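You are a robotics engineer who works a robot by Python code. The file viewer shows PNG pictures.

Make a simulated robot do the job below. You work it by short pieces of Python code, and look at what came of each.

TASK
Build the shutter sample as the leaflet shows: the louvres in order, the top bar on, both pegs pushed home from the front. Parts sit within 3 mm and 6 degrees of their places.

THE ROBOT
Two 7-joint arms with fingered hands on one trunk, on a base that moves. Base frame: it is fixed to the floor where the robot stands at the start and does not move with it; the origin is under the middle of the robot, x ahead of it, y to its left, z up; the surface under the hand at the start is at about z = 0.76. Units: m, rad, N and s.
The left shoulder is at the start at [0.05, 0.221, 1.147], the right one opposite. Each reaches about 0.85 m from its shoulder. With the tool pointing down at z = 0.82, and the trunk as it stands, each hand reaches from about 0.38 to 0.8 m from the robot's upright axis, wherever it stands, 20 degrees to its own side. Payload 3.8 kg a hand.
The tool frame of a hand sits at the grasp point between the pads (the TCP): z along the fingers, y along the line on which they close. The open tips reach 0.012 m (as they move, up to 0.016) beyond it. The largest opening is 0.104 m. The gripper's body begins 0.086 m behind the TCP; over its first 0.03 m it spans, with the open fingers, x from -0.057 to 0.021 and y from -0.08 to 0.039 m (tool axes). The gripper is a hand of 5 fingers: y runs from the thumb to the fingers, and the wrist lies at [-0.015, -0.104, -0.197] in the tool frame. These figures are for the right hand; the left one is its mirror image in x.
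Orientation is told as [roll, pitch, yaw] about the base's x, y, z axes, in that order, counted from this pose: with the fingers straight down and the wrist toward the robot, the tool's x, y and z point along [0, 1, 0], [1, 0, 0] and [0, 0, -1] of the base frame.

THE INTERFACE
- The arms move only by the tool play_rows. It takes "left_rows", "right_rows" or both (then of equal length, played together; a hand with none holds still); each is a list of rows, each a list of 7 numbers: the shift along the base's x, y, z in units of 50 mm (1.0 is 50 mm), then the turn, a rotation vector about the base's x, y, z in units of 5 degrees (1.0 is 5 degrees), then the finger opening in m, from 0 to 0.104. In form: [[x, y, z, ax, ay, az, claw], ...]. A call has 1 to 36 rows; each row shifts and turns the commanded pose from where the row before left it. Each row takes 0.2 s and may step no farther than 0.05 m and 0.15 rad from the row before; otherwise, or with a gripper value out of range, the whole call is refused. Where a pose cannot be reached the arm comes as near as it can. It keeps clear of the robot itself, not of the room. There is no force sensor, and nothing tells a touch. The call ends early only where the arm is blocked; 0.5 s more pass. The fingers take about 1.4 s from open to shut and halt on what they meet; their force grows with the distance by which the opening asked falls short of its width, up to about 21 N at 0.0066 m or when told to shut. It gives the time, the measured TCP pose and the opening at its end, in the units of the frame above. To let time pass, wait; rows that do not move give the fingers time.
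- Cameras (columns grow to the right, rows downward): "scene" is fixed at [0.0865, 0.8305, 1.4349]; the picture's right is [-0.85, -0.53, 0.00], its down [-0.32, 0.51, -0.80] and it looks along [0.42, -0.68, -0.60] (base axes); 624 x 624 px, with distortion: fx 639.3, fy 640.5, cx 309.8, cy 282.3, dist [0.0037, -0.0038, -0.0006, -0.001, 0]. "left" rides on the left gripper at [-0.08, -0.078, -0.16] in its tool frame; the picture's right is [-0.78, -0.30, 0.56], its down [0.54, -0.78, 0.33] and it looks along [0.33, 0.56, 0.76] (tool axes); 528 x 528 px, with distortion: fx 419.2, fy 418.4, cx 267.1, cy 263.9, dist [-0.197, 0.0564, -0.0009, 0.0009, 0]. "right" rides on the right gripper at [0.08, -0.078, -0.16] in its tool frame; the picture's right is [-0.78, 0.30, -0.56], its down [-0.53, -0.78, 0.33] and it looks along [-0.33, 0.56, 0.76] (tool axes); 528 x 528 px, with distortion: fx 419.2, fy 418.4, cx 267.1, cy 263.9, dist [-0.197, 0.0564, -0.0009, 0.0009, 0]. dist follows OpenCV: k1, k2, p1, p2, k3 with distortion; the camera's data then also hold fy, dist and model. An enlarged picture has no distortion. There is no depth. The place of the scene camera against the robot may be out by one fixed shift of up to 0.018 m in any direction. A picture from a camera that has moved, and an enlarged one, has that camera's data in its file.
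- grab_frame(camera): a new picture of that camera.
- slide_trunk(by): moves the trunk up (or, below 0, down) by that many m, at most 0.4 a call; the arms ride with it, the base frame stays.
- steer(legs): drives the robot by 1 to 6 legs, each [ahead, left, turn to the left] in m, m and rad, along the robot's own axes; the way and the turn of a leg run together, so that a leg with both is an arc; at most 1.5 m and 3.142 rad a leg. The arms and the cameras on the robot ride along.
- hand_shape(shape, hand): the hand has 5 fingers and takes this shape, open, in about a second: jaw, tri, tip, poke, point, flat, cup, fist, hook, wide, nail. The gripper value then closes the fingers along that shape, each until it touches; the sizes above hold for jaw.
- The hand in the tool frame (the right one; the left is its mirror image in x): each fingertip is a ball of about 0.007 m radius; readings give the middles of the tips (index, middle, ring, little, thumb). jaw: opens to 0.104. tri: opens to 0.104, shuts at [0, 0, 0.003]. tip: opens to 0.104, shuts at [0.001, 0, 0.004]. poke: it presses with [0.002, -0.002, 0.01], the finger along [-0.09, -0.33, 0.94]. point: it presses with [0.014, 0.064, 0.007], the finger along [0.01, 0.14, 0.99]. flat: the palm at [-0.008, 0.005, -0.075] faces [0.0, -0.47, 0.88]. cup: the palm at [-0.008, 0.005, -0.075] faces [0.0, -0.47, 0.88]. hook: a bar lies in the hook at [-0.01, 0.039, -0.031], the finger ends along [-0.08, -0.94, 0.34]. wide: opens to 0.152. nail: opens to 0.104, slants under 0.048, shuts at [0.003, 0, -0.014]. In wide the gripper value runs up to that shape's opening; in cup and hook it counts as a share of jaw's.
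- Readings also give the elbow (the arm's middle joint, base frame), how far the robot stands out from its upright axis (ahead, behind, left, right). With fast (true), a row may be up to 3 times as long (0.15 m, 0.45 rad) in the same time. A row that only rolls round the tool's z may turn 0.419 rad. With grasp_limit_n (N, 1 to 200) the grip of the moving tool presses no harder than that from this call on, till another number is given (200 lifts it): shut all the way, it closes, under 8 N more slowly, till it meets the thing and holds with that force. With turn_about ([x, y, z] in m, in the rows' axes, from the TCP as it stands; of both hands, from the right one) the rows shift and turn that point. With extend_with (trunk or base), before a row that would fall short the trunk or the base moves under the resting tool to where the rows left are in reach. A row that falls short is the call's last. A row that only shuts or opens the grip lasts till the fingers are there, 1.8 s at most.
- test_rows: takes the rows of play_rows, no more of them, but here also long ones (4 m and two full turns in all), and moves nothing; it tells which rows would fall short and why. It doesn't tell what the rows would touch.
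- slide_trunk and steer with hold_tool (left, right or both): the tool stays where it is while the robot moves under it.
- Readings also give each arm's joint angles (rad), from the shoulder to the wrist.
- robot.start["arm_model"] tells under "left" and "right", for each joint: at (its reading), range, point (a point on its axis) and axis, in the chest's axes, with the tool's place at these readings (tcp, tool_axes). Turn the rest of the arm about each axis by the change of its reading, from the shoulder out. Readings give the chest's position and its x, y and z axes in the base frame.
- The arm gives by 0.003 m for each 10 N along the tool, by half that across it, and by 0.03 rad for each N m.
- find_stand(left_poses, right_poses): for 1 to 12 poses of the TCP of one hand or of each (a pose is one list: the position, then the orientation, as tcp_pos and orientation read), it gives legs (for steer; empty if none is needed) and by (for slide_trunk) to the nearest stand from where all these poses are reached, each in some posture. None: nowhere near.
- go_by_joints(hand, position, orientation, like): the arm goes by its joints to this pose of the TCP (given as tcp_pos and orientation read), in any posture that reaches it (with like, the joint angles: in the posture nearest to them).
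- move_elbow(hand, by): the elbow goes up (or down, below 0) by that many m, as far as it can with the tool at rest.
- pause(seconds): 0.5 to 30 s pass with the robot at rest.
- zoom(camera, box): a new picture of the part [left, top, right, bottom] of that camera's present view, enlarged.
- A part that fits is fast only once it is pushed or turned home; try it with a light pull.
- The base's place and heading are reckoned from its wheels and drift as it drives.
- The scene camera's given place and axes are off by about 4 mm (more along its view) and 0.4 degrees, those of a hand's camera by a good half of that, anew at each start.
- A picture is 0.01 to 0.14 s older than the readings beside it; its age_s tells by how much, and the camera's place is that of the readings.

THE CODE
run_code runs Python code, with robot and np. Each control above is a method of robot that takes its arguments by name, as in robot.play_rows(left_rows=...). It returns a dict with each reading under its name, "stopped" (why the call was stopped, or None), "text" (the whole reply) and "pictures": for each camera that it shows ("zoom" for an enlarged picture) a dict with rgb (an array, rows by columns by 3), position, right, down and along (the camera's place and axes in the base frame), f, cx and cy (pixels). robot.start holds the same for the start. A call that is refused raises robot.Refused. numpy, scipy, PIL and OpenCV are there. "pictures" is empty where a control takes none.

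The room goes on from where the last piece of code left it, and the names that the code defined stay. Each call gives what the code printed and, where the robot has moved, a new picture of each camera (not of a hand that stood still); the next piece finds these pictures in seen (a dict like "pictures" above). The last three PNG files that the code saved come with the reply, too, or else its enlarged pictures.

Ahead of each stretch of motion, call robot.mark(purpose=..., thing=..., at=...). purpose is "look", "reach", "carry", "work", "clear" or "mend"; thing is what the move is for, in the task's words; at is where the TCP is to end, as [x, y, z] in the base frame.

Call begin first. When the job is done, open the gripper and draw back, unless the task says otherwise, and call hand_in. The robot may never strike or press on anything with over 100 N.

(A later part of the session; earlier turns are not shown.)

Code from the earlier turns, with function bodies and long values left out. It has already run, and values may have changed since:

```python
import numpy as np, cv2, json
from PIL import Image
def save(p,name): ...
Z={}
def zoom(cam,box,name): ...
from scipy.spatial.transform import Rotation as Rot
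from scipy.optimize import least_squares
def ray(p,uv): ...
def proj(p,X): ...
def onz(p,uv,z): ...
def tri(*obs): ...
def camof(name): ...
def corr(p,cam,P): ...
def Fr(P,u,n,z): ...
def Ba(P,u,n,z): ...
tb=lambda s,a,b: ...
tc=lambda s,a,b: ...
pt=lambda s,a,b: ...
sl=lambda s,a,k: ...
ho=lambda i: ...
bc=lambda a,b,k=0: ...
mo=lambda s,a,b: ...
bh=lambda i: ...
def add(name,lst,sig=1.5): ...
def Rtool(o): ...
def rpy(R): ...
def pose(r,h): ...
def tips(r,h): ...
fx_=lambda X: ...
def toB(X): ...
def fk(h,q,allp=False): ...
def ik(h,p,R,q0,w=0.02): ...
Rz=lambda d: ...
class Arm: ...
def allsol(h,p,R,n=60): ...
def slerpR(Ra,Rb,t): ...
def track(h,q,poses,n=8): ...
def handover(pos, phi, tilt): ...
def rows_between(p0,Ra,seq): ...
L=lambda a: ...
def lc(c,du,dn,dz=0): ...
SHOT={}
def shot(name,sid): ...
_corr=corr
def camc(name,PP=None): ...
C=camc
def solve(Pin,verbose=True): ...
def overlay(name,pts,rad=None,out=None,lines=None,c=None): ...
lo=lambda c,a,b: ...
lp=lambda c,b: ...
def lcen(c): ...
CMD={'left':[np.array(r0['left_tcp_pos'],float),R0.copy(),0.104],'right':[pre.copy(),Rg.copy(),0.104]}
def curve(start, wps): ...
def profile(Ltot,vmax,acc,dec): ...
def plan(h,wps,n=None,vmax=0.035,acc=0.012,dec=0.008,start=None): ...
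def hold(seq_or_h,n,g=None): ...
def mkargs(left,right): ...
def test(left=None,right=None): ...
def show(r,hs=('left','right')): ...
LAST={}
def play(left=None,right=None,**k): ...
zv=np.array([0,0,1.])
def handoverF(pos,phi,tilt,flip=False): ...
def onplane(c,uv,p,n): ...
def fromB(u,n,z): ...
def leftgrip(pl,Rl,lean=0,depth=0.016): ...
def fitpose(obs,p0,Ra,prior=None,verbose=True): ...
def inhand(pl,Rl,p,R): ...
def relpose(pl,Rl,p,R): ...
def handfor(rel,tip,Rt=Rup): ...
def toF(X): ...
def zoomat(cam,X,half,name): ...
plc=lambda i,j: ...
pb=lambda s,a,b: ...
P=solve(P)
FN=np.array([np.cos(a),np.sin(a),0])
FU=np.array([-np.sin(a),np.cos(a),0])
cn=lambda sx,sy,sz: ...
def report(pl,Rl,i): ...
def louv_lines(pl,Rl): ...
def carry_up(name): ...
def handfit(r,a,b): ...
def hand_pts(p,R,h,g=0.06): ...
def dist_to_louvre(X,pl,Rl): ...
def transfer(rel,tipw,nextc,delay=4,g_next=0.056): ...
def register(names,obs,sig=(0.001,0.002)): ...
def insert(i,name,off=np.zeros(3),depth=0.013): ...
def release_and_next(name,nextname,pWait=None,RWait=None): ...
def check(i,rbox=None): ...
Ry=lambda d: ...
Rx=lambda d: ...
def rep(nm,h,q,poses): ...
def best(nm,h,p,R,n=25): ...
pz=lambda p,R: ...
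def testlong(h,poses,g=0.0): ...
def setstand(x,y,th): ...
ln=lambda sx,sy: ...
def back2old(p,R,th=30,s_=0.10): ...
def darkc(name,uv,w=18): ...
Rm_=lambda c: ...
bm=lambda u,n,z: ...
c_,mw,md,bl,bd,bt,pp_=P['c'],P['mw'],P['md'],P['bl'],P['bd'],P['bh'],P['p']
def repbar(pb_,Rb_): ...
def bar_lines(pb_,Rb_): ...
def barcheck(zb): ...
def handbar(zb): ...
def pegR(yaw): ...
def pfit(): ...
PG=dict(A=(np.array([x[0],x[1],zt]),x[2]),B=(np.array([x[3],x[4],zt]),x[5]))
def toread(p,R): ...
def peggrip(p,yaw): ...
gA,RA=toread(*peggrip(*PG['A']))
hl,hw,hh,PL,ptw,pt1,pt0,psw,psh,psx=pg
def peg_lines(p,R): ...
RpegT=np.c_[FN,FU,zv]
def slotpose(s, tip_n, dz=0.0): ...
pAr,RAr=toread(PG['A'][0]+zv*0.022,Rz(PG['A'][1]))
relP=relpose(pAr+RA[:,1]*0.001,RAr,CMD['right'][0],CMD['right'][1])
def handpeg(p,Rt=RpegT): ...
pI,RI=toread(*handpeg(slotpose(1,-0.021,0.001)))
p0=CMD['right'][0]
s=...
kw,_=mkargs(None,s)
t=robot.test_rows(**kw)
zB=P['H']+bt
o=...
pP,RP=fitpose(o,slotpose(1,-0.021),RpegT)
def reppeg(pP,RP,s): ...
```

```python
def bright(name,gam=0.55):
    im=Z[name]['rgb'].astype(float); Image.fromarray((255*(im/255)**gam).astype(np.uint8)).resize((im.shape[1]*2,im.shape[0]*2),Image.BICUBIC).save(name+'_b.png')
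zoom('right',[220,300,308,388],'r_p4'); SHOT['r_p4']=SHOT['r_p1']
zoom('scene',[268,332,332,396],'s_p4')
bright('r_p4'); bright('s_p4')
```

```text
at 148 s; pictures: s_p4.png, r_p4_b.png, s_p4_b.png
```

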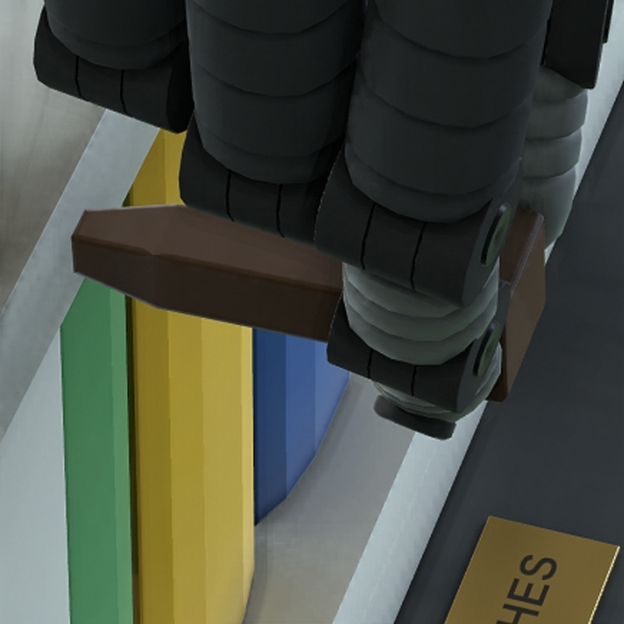

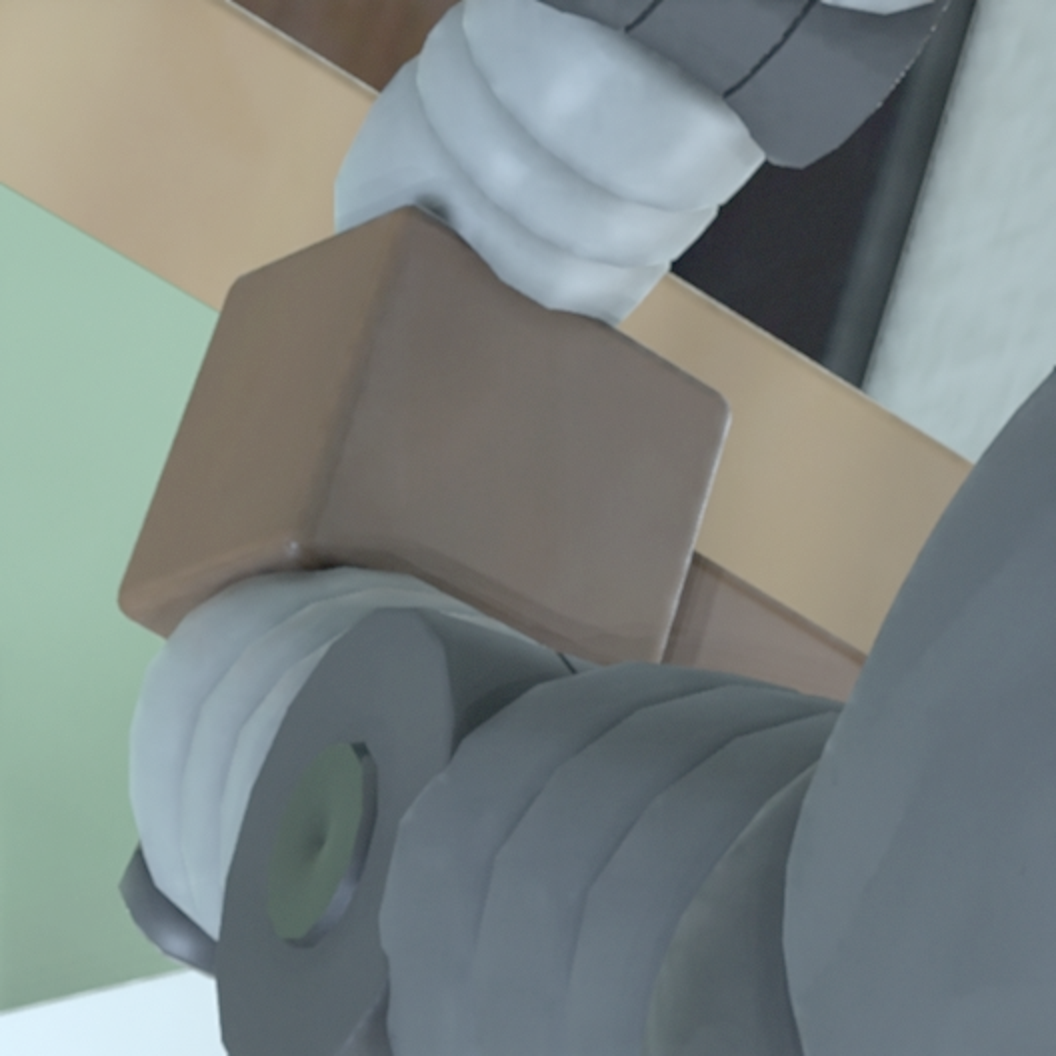

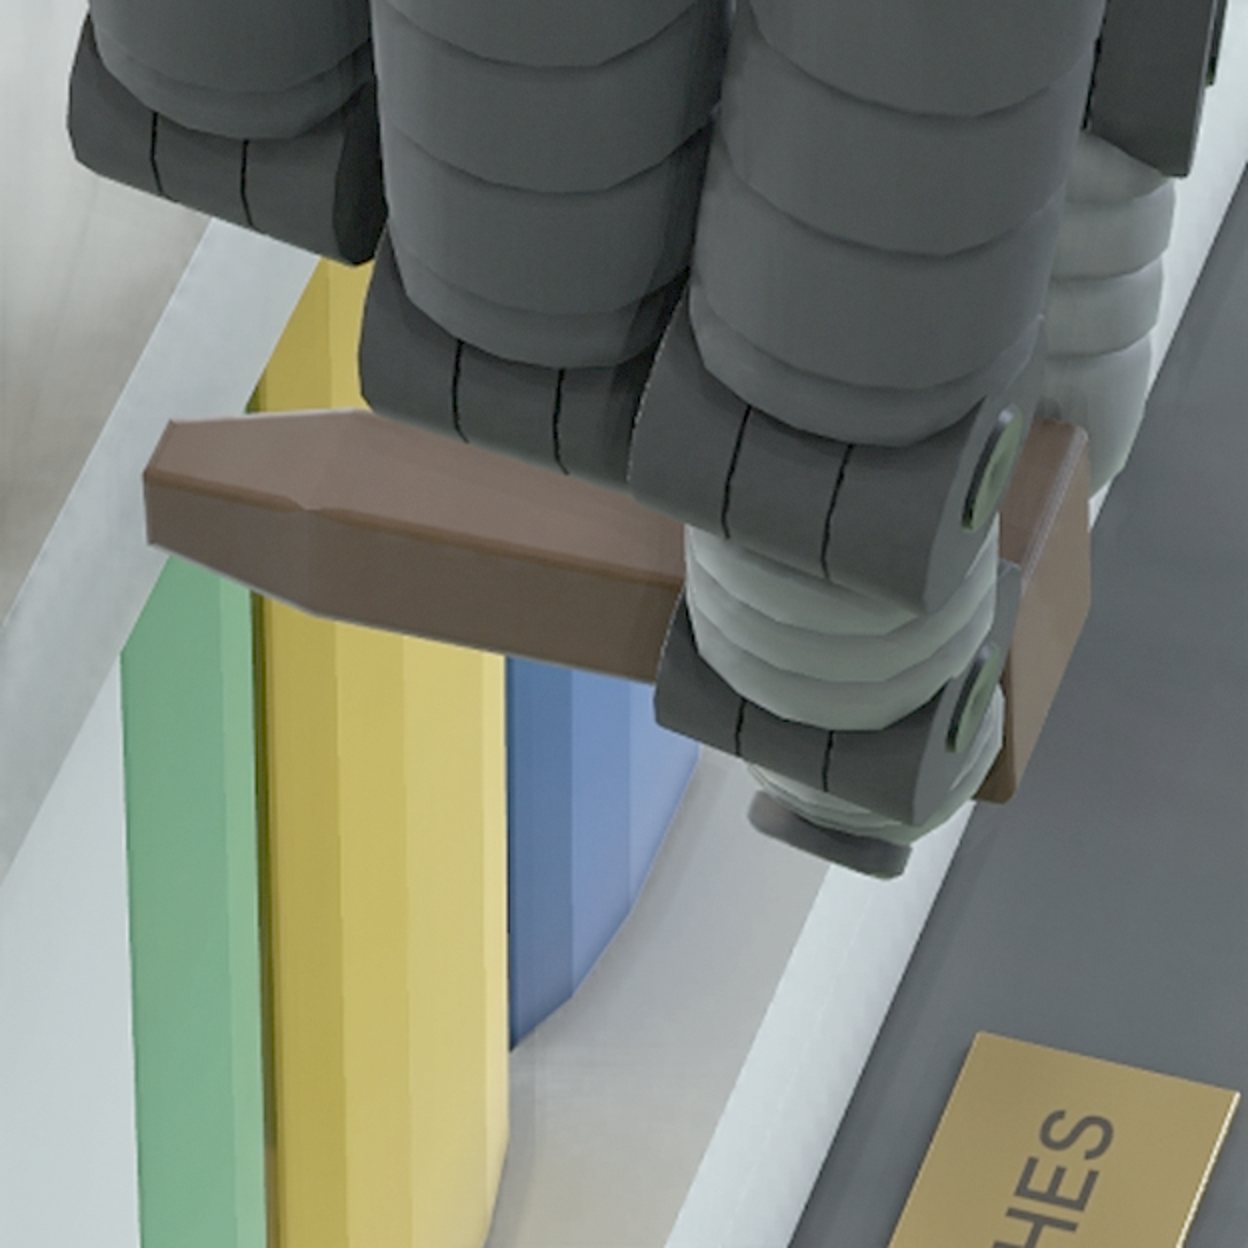

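View /tmp/r_p4_b.png

```text
The path /tmp/r_p4_b.png does not exist. Please provide a valid path.
```

```python
import os; print(os.getcwd())
print(psx)
def ovb(name,lines,gam=0.55,sc=2,out=None):
    z=Z[name]; c=camc(name); im=z['rgb'].astype(float)
    im=np.array(Image.fromarray((255*(im/255)**gam).astype(np.uint8)).resize((im.shape[1]*sc,im.shape[0]*sc),Image.BICUBIC))
    for a,b in lines:
        uv=(proj(c,[a,b])+0.5)*sc-0.5
        if np.abs(uv).max()>20000: continue
        cv2.line(im,tuple((uv[0]*16).astype(int).tolist()),tuple((uv[1]*16).astype(int).tolist()),(255,0,255),1,cv2.LINE_AA,4)
    Image.fromarray(im).save(out or name+'_ob.png')
def ten_lines(s):
    ls=[]
    for a in (1,-1):
        for b in (1,-1): ls.append((Fr(P,s*c_+a*P['tw'],b*P['td'],zB),tc(s,a,b)(P)))
    q=[tc(s,1,1)(P),tc(s,1,-1)(P),tc(s,-1,-1)(P),tc(s,-1,1)(P)]; ls+=[(q[i],q[(i+1)%4]) for i in range(4)]
    q=[sl(s,1,0)(P),sl(s,1,1)(P),sl(s,-1,1)(P),sl(s,-1,0)(P)]; ls+=[(q[i],q[(i+1)%4]) for i in range(4)]
    return ls
print(zB,P['H'])
bright('r_p4'); bright('s_p4')
ovb('r_p4',peg_lines(pP,RP)+ten_lines(1))
```

```text
/workdir/runs/start0
0.031103738881621955
0.16661952636047653 0.14893153758428776
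at 148 s; pictures: r_p4_b.png, s_p4_b.png, r_p4_ob.png
```

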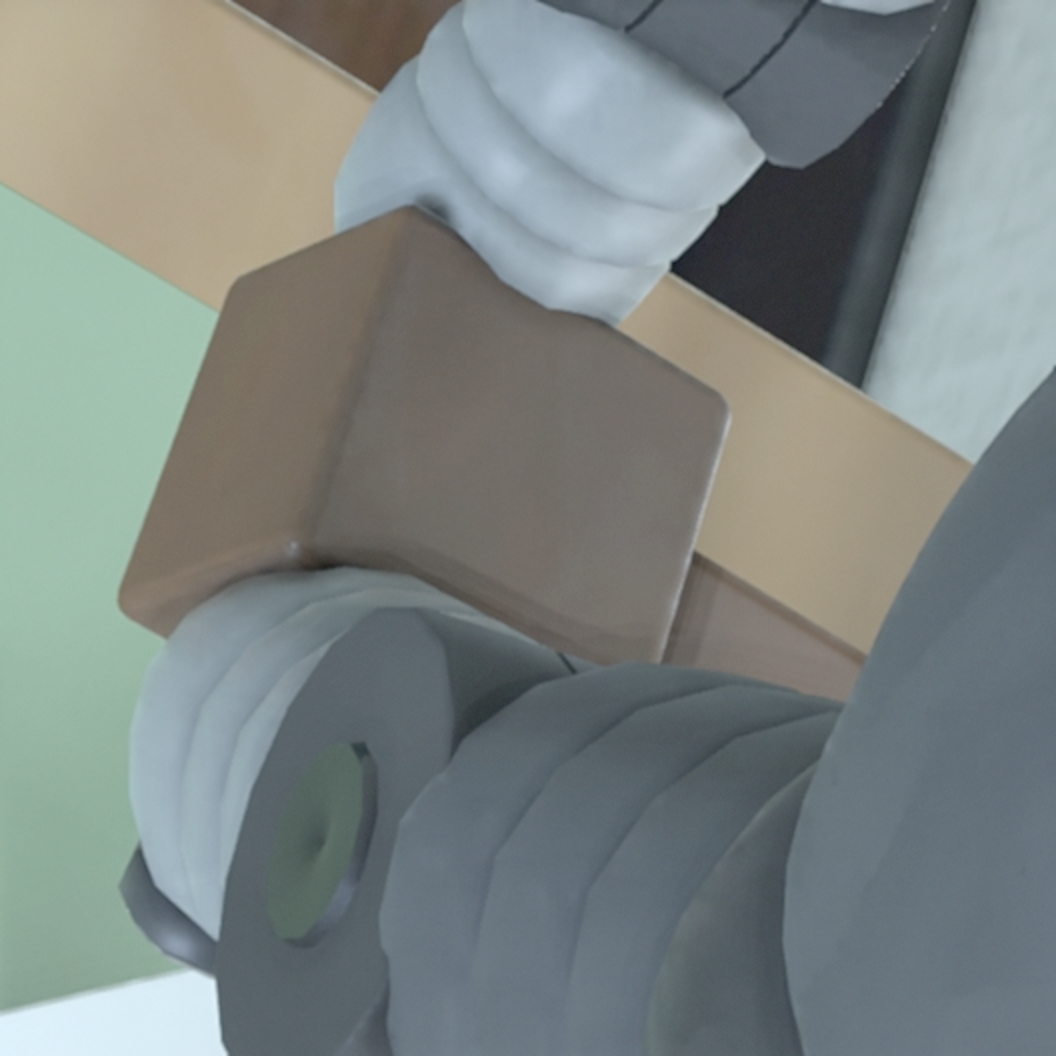

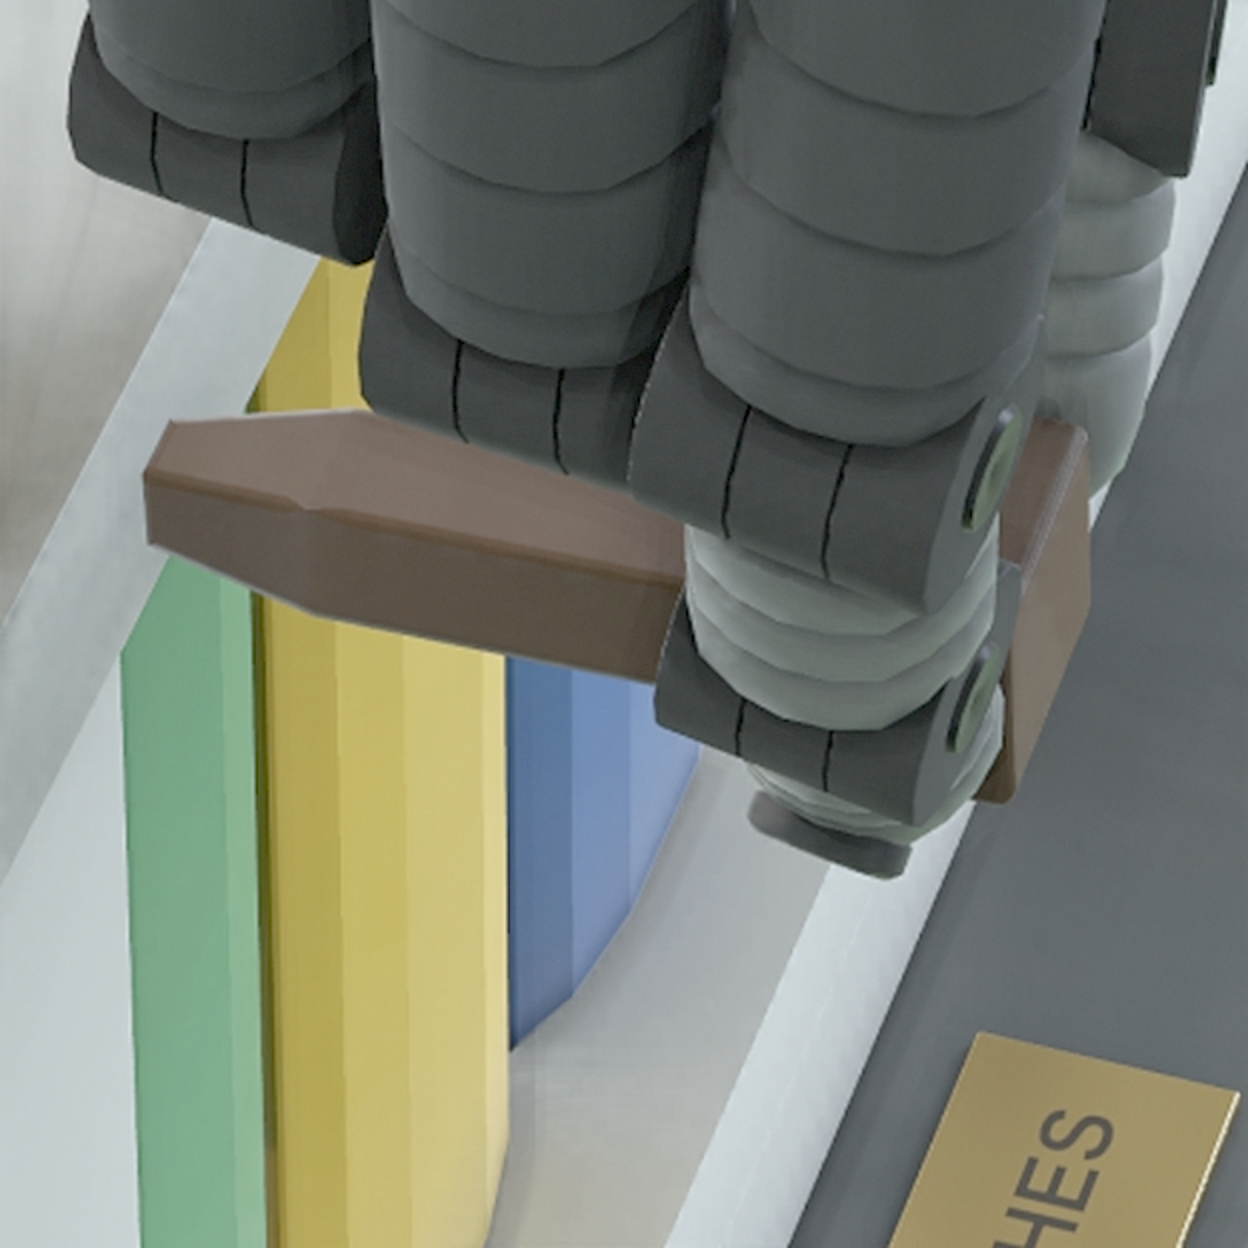

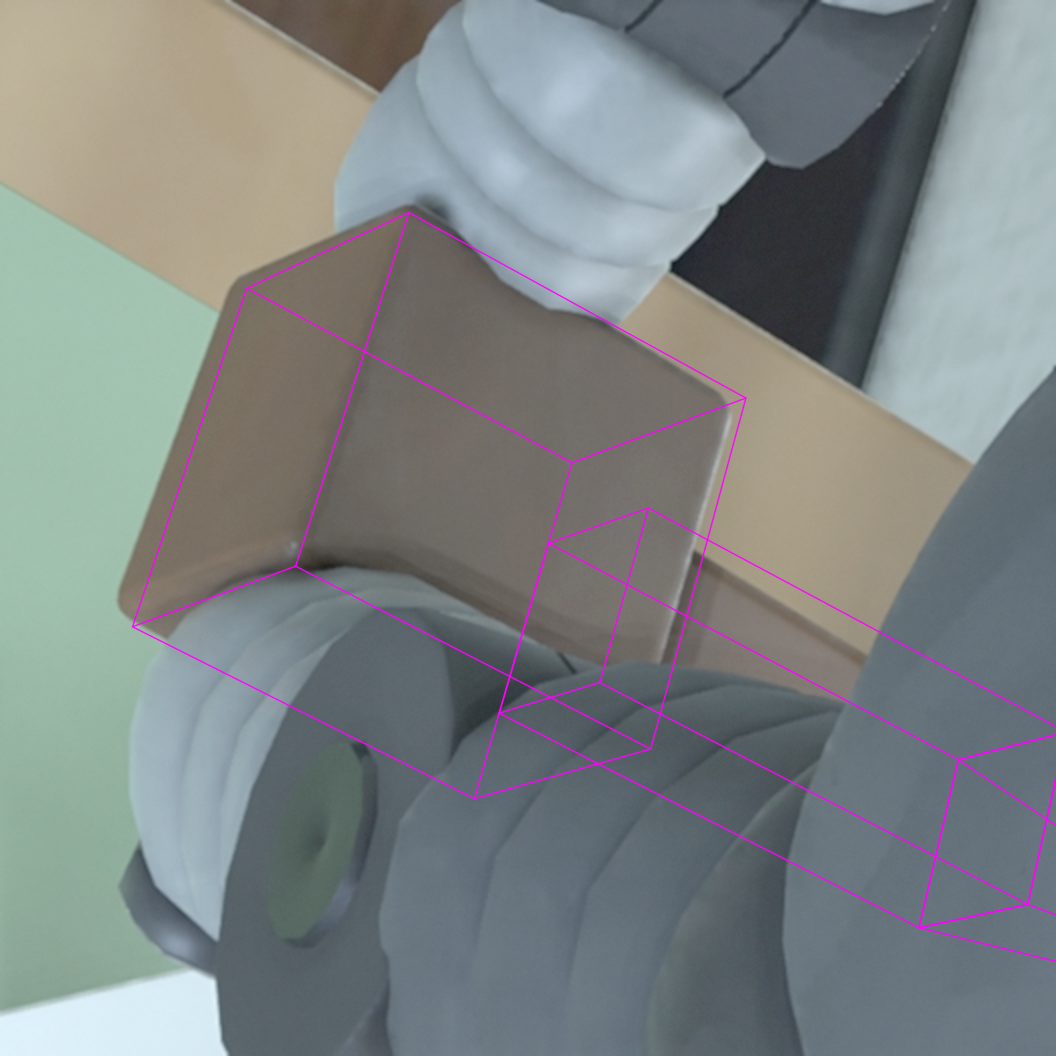

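```python
D0=dict(hl=0.0083,hw=0.0077,hh=0.0135,sw=0.0039,sh=0.0077,z0=0.0,sx=0.0325,PL=0.0403,tw=0.0023,t0=0.0013,t1=0.0061)
DS=dict(hl=0.0004,hw=0.0004,hh=0.0006,sw=0.0002,sh=0.0003,z0=0.0002,sx=0.0015,PL=0.001,tw=0.0003,t0=0.0004,t1=0.0004)
def pm(D,key):
    part,sy,top=key   # sy=+1 left, top bool
    if part=='hb': return np.array([-D['hl'],sy*D['hw'],D['hh']*top])
    if part=='hf': return np.array([D['hl'],sy*D['hw'],D['hh']*top])
    if part=='s0': return np.array([D['hl'],sy*D['sw'],D['z0']+D['sh']*top])
    if part=='s1': return np.array([D['sx'],sy*D['sw'],D['z0']+D['sh']*top])
    if part=='t': return np.array([D['PL'],sy*D['tw'],D['t1'] if top else D['t0']])
def fitpeg(obs,p0,Ra,D0,DS,sig=None):
    cams={o[0]:camc(o[0]) for o in obs}; keys=list(DS)
    def f(x):
        R=Rot.from_rotvec(x[3:6]).as_matrix()@Ra; p=p0+x[:3]; r=[]
        D=dict(D0); D.update({k:D0[k]+DS[k]*x[6+i] for i,k in enumerate(keys)})
        for n,m,uv in obs:
            uv=(np.array(uv,float)+0.5)/2-0.5; w=1/(2.0 if n[0]=='r' else 1.5)
            if isinstance(m,tuple): r+=list(w*(proj(cams[n],p+R@pm(D,m))[0]-uv))
            else:
                q=proj(cams[n],[p+R@pm(D,k) for k in m]); d=q[1]-q[0]; d/=np.linalg.norm(d); e=uv-q[0]; r.append(w*(d[0]*e[1]-d[1]*e[0]))
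        return np.r_[r,x[6:]]
    s=least_squares(f,np.zeros(6+len(keys)),x_scale=[.001]*3+[.01]*3+[1]*len(keys))
    D=dict(D0); D.update({k:D0[k]+DS[k]*s.x[6+i] for i,k in enumerate(keys)})
    print('res',s.fun.round(1)); print({k:round(v*1000,2) for k,v in D.items()})
    cov=np.linalg.inv(s.jac.T@s.jac); print('sd',(np.sqrt(np.diag(cov))[:6]*[1000,1000,1000,57.3,57.3,57.3]).round(2))
    return p0+s.x[:3],Rot.from_rotvec(s.x[3:6]).as_matrix()@Ra,D
def plines(p,R,D):
    ls=[]
    for a,b in (('hb','hf'),('s0','s1'),('s1','t')):
        q=[(1,0),(-1,0),(-1,1),(1,1)]
        A=[p+R@pm(D,(a,)+k) for k in q]; B=[p+R@pm(D,(b,)+k) for k in q]
        for i in range(4): ls+=[(A[i],A[(i+1)%4]),(B[i],B[(i+1)%4]),(A[i],B[i])]
    return ls
def rep2(p,R,D,s):
    print('tip',toF(p+R@[D['PL'],0,(D['t0']+D['t1'])/2]),'taper start',toF(p+R@[D['sx'],0,D['z0']+D['sh']/2]),'head front',toF(p+R@[D['hl'],0,D['z0']+D['sh']/2]),'slot',toF(Fr(P,s*c_,-P['td'],P['H']+(P['s0']+P['s1'])/2)),'rot (u,n,z)',np.degrees(np.c_[FU,FN,zv].T@Rot.from_matrix(R@RpegT.T).as_rotvec()).round(1))
obs=[('r_p4',('hb',1,1),(413,202)),('r_p4',('hf',1,1),(735,400)),('r_p4',('hb',1,0),(234,279)),('r_p4',('hb',-1,0),(114,609)),('r_p4',('hb',-1,1),(300,556)),
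 ('r_p4',[('hf',1,1),('hf',-1,1)],(664,660)),
 ('r_p4',[('s0',1,1),('s1',1,1)],(697,551)),('r_p4',[('s0',1,1),('s1',1,1)],(865,657)),
 ('s_p4',('t',1,1),(143,477)),('s_p4',('t',1,0),(147,543)),('s_p4',('t',-1,1),(171,421)),('s_p4',('s1',1,1),(312,510)),('s_p4',('s1',1,0),(322,615)),('s_p4',('s1',-1,1),(358,408)),
 ('s_p4',[('s0',1,1),('s1',1,1)],(680,586)),('s_p4',[('s0',1,0),('s1',1,0)],(650,683)),('s_p4',('hb',-1,1),(1087,425)),('s_p4',('hb',1,0),(1012,804)),('s_p4',('hb',-1,0),(1091,610))]
p2,R2,D2=fitpeg(obs,pP,RP,D0,DS); rep2(p2,R2,D2,1)
ovb('r_p4',plines(p2,R2,D2)); ovb('s_p4',plines(p2,R2,D2))
g=robot.grab_frame(camera='left'); Image.fromarray(g['pictures']['left']['rgb']).save('lnow.png')
```

```text
res [ 0.9  1.   0.3  0.9  0.9  0.6  0.8  0.8 -0.5 -1.2 -0.7 -0.1  0.9  0.   0.2  0.3 -0.1 -0.1 -0.2  0.2  0.3 -1.   0.3  0.4  1.1 -0.8 -0.3  1.2 -0.2  0.3  1.6
  0.4 -0.6  0.2 -0.1 -0.1  0.1  0.2  0.1 -1.   0.9 -0.1 -0.2 -0.2]
{'hl': np.float64(8.38), 'hw': np.float64(7.66), 'hh': np.float64(13.46), 'sw': np.float64(3.91), 'sh': np.float64(7.75), 'z0': np.float64(0.02), 'sx': np.float64(31.06), 'PL': np.float64(41.2), 'tw': np.float64(2.26), 't0': np.float64(1.22), 't1': np.float64(6.03)}
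sd [0.09 0.08 0.11 0.51 0.31 0.24]
tip [119.2 -22.5 170.5] taper start [119.1 -32.6 171.1] head front [118.8 -55.3 171.7] slot [117.6  -5.9 171.4] rot (u,n,z) [ 1.5 -0.8  0.7]
at 148 s; pictures: r_p4_ob.png, s_p4_ob.png, lnow.png
```

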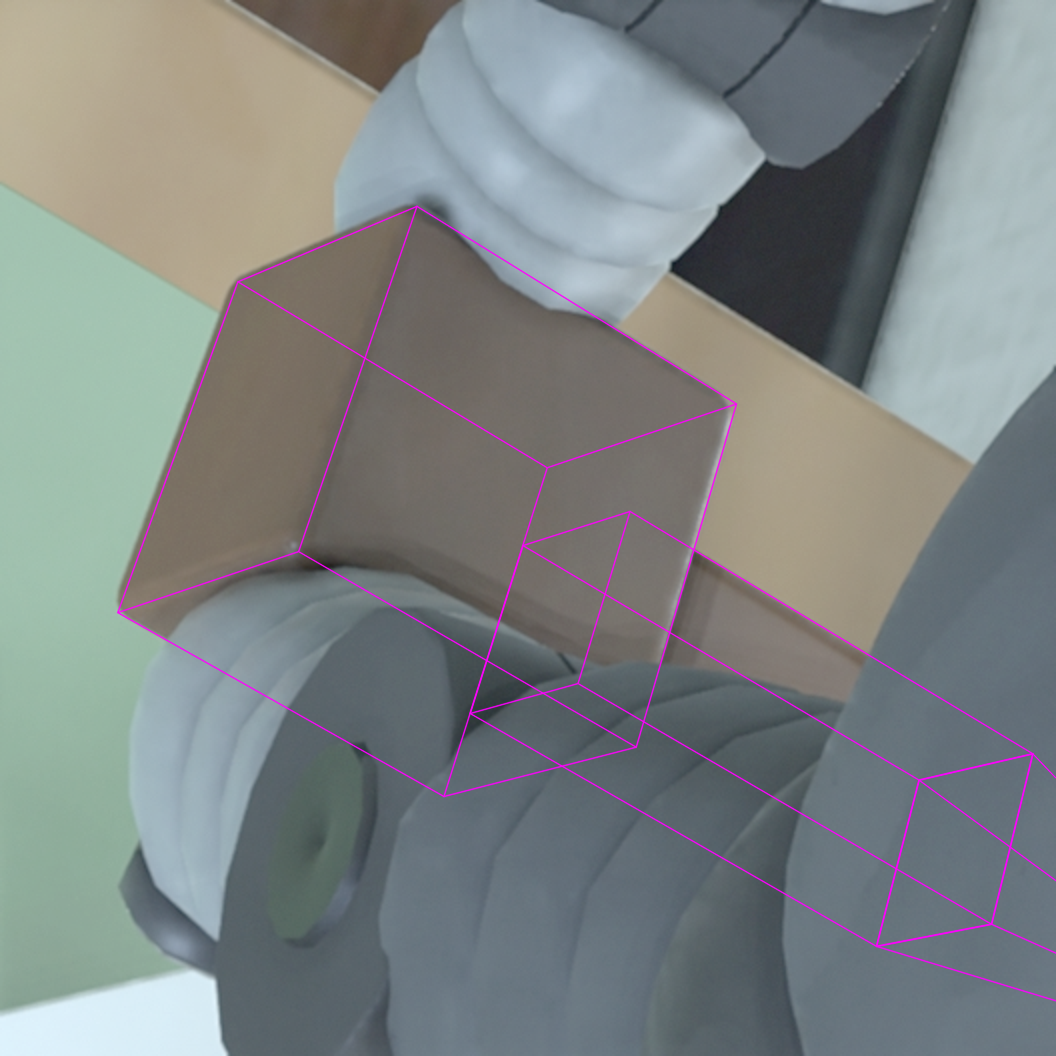

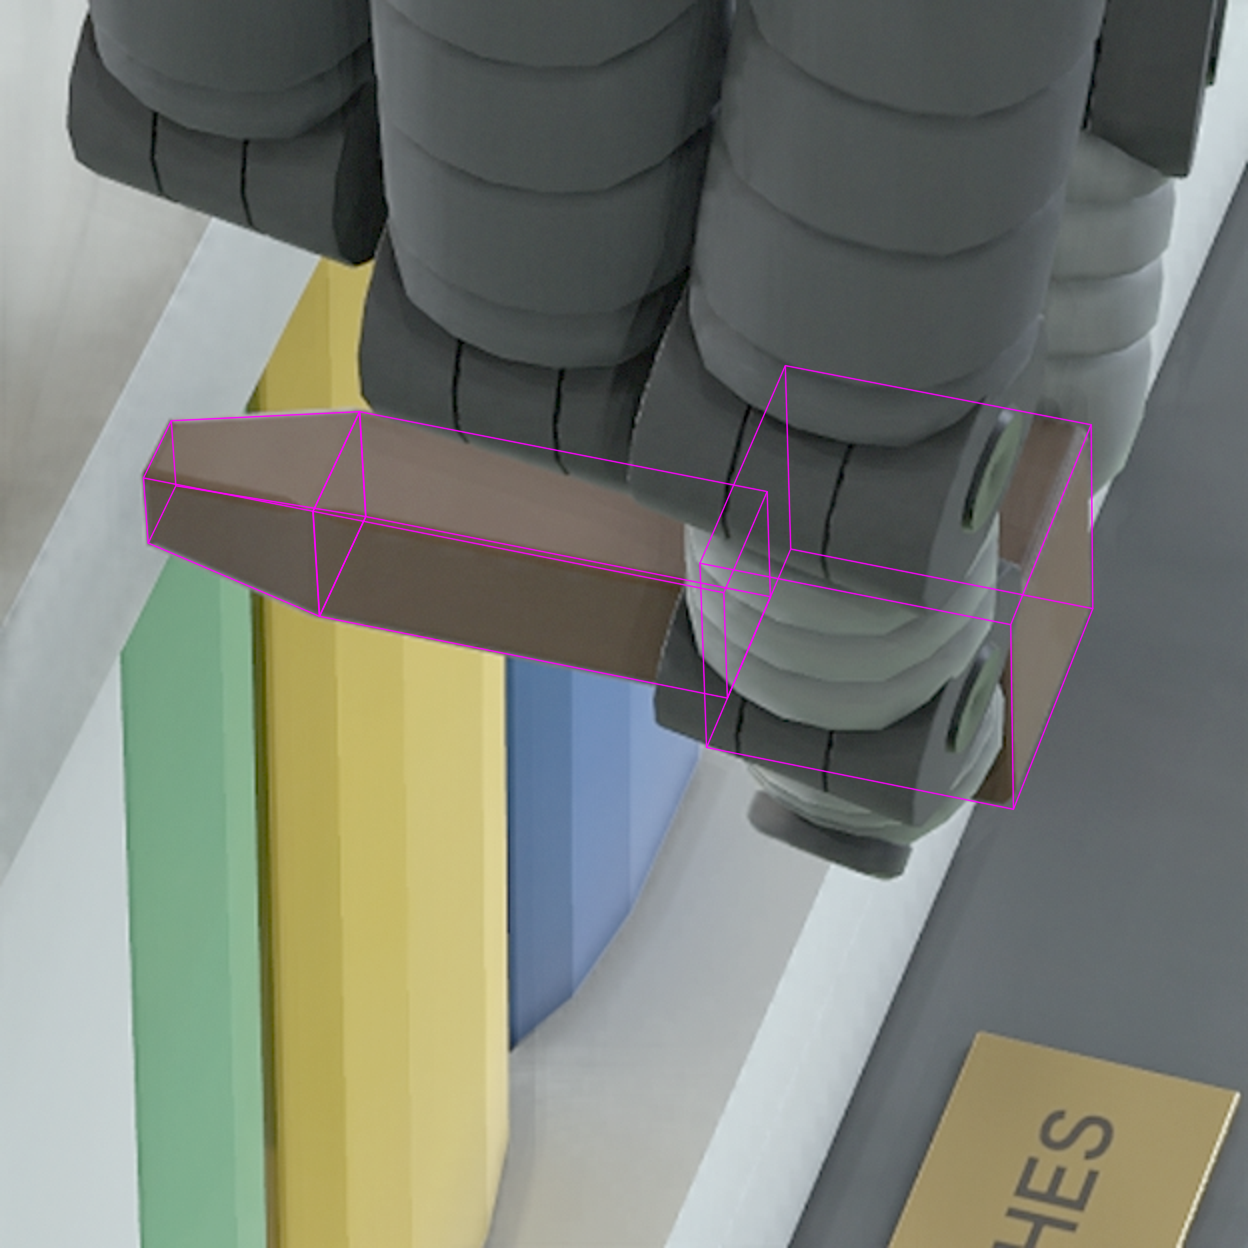

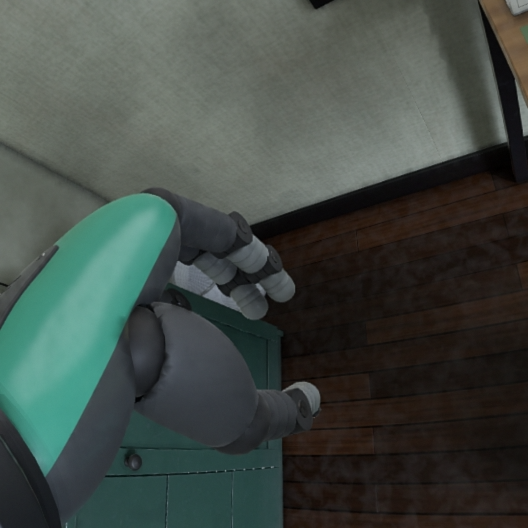

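```python
pP,RP,DP=p2,R2,D2
PL=DP['PL']; hl=DP['hl']; psh=DP['sh']
relP=relpose(pP,RP,CMD['right'][0],CMD['right'][1])
p,R=handpeg(slotpose(1,-0.008,dz=0.0001))
print(p-CMD['right'][0], toF(p))
print([toF(t) for t in tips(LAST['r'],'right')])
robot.mark(purpose='carry',thing='peg',at=L(p))
sq=plan('right',[(p,R,0.0)],n=4,vmax=0.008,acc=0.004,dec=0.003)
r=play(right=sq,grasp_limit_n=12)
pE=slotpose(1,-0.008,dz=0.0001)
zoomat('scene',pE+FN*0.02+zv*0.005,26,'s_p5'); zoomat('right',pE+FN*0.005+zv*0.006,44,'r_p5')
SHOT['r_p5']=SHOT['r_p4']
ovb('s_p5',plines(pE,RpegT,DP)+ten_lines(1)); bright('s_p5'); ovb('r_p5',plines(pE,RpegT,DP))
```

```text
[ 0.0141  0.0024 -0.0003] [115.5 -47.8 180.2]
[array([130.8, -63.2, 175.7]), array([114.4, -53.6, 238.6]), array([113.9, -36.7, 245.1]), array([111.8, -24. , 250.3]), array([105.8, -62.7, 177.3])]
t 149.6 stopped None
right [0.35   0.4231 0.9912] err mm [-0.4  0.1  2.2] deg [-0.27  0.15  0.02] open 0.0109 q [1.382, 0.293, -1.061, 1.625, 1.297, -1.321, -0.112]
at 150 s; pictures: scene, right, s_p5_ob.png, s_p5_b.png, r_p5_ob.png
```

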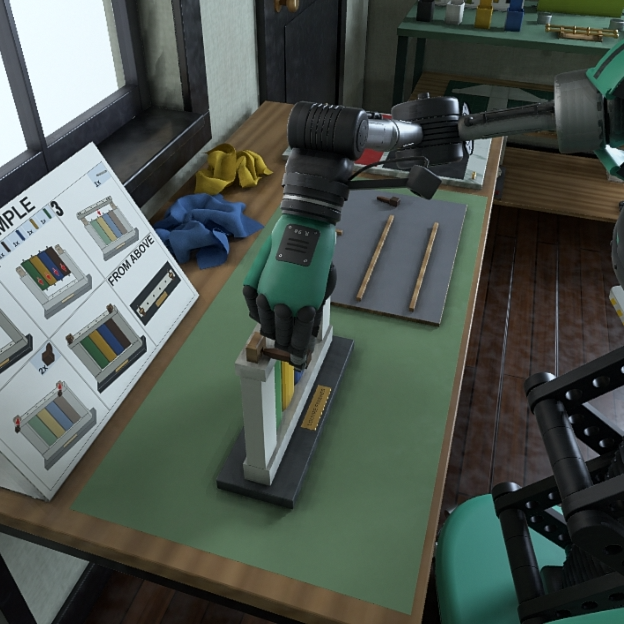

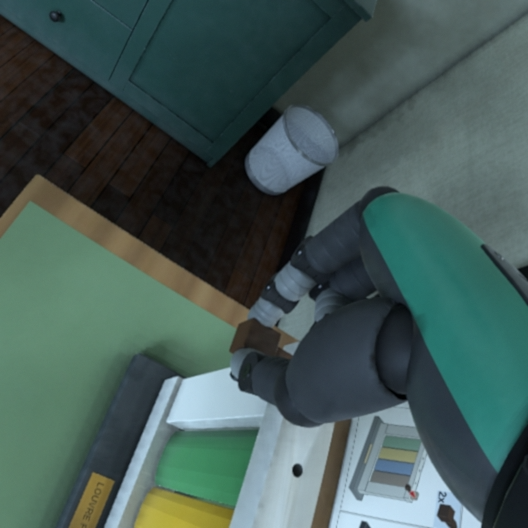

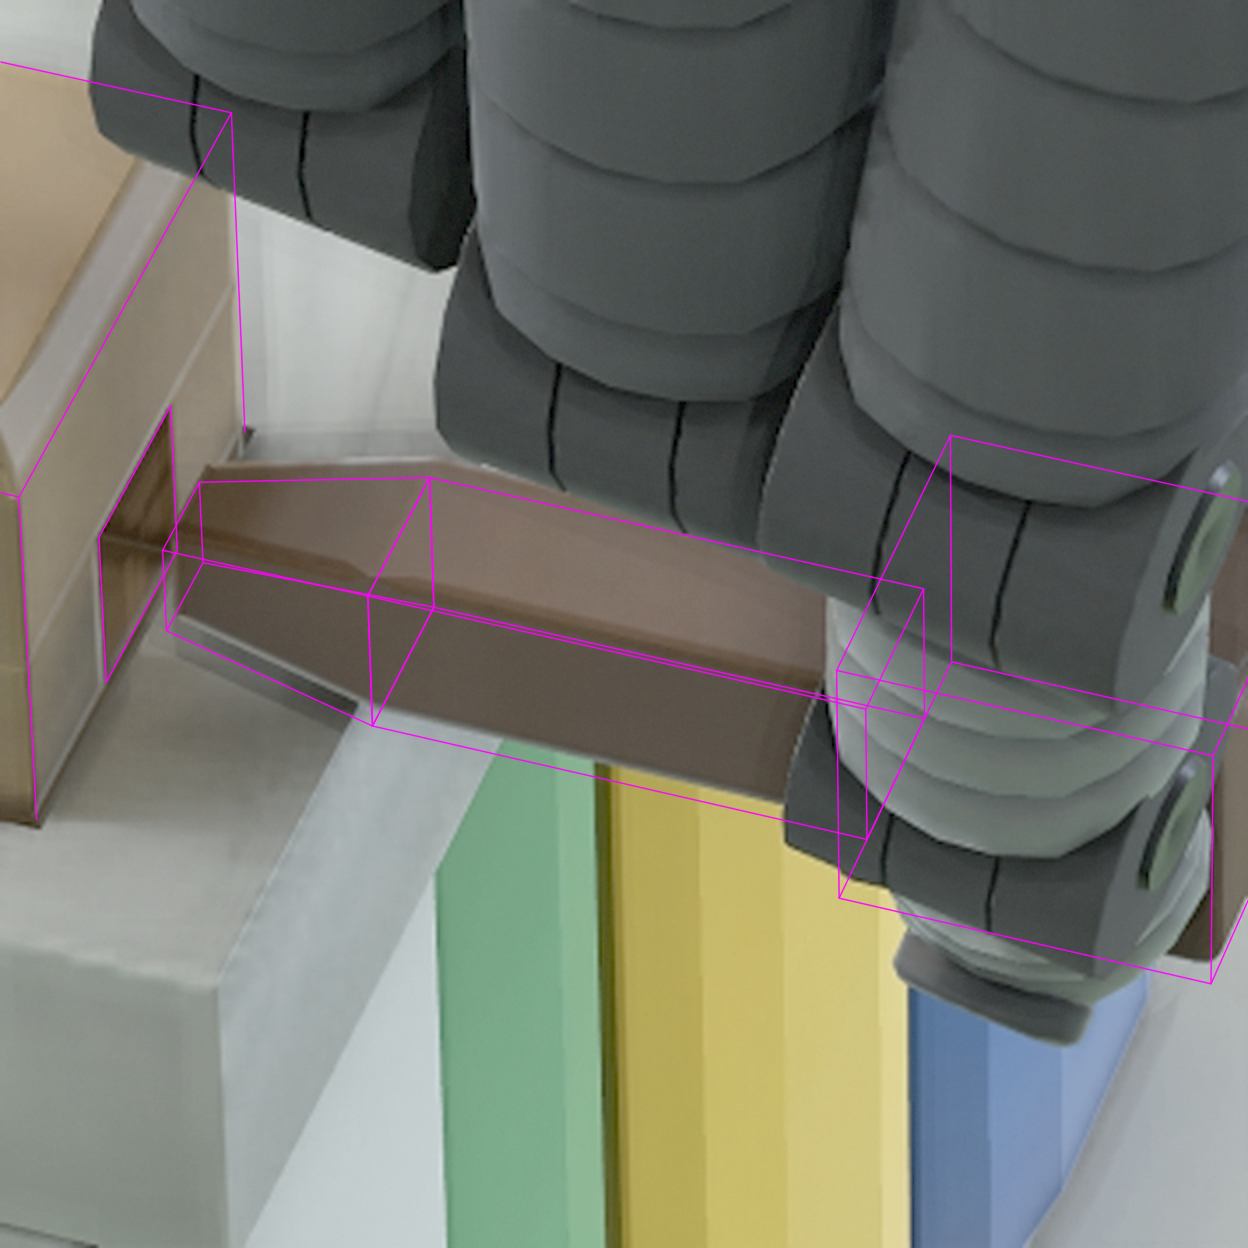

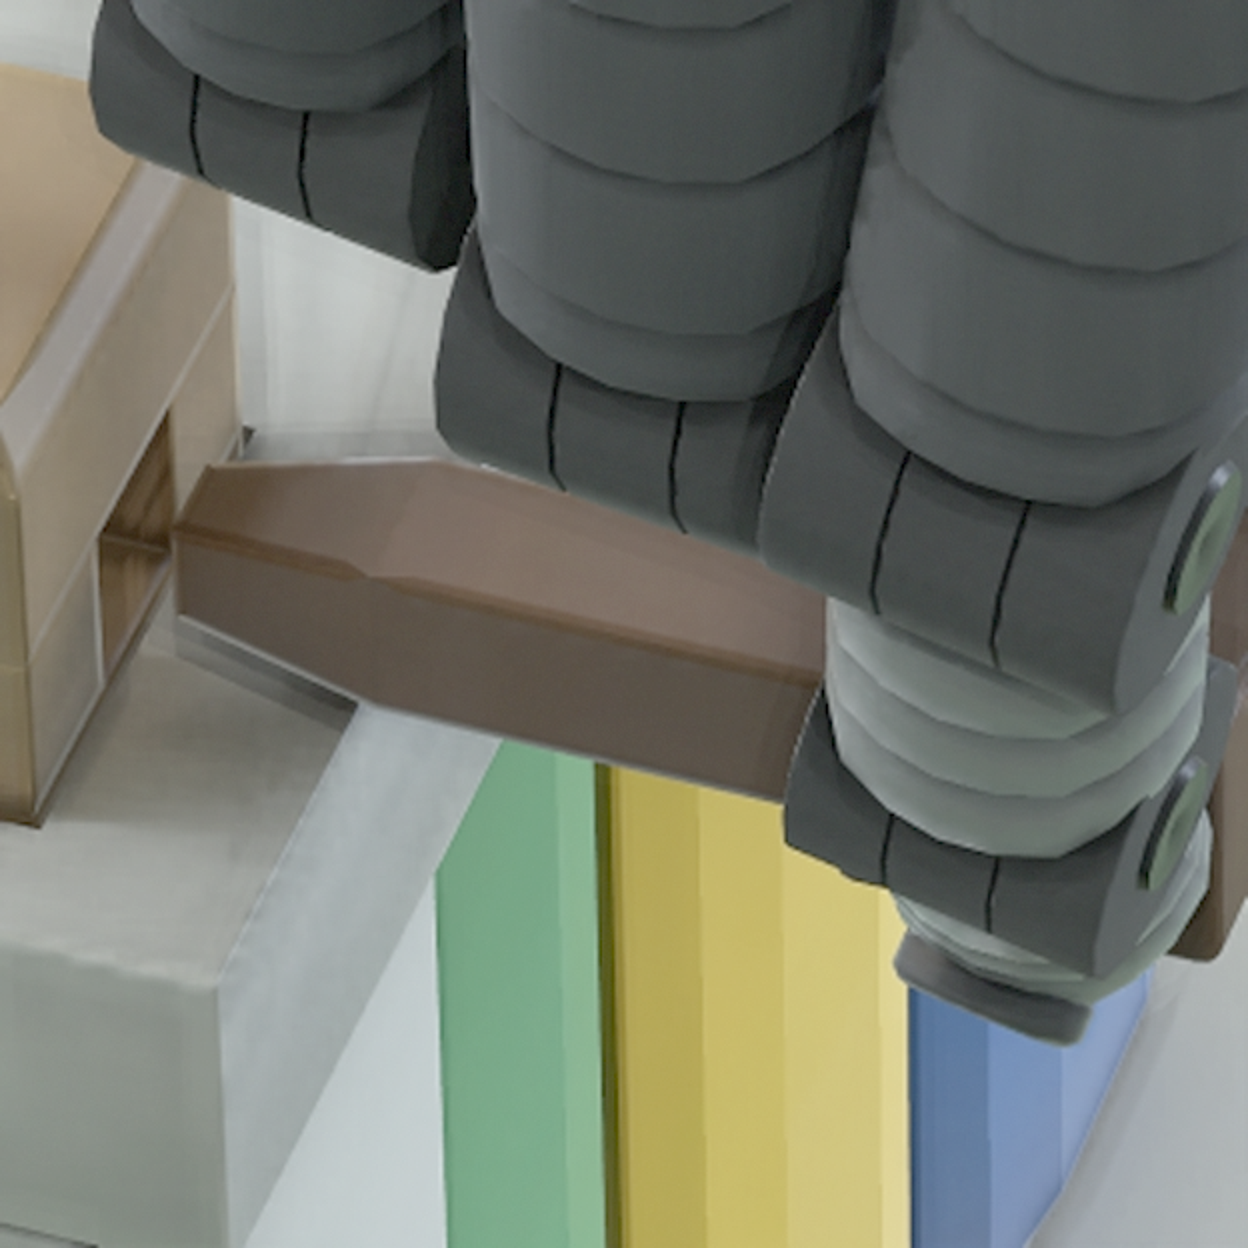

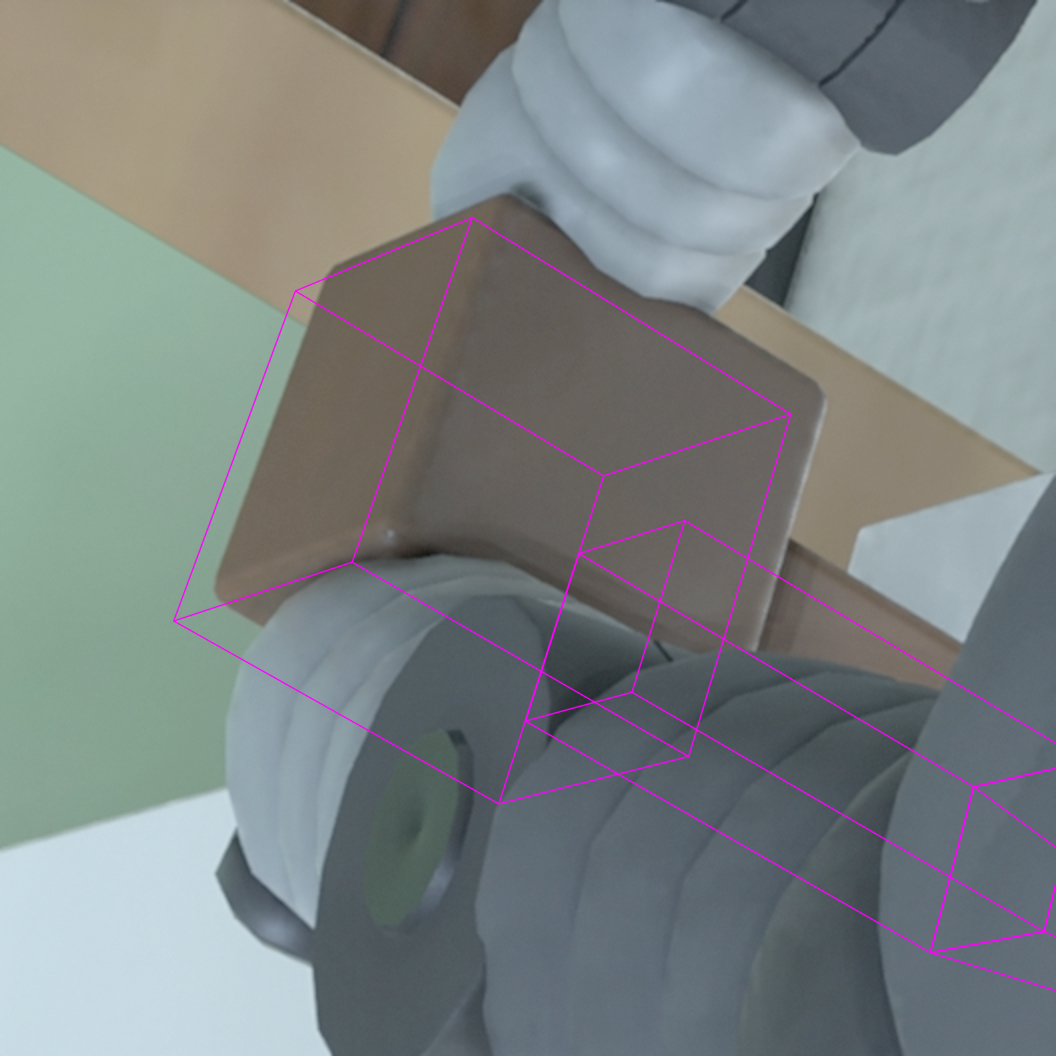

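```python
zoom('right',[110,320,330,540-12],'r_q1') if False else None
zoom('right',[115,325,315,525],'r_q1')
SHOT['r_q1']=SHOT['r_p4']
print({k:round(float(v)*1000,1) for k,v in P.items() if k.startswith('pl_') or k in('pw','pd','H','tw','td','c','p')}, bl,bd,bt)
pbar=Fr(P,0,0,zB); Rbar=np.c_[FU,FN,zv]
def frame_lines():
    ls=bar_lines(pbar,Rbar)
    for s in (1,-1):
        for a in (1,-1):
            for b in (1,-1): ls.append((pb(s,a,b)(P),pt(s,a,b)(P)))
    q=[plc(0,0)(P),plc(0,1)(P),plc(1,1)(P),plc(1,0)(P)]; ls+=[(q[i],q[(i+1)%4]) for i in range(4)]
    for i in range(4):
        X=Fr(P,(i-1.5)*P['p'],0,zB); ls+=[(X-FU*0.003,X+FU*0.003),(X-FN*0.003,X+FN*0.003)]
    return ls
ovb('r_q1',frame_lines(),gam=0.8); bright('r_q1',0.8)
```

```text
{'p': 47.8, 'c': 117.6, 'pw': 19.6, 'pd': 11.7, 'H': 148.9, 'tw': 12.9, 'td': 5.9, 'pl_u0': -39.7, 'pl_u1': 39.8, 'pl_n0': -43.8, 'pl_n1': -24.1, 'pl_z': -28.9} 0.13748772134543982 0.01683723391312156 0.01768798877618876
at 150 s; pictures: r_q1.png, r_q1_ob.png, r_q1_b.png
```

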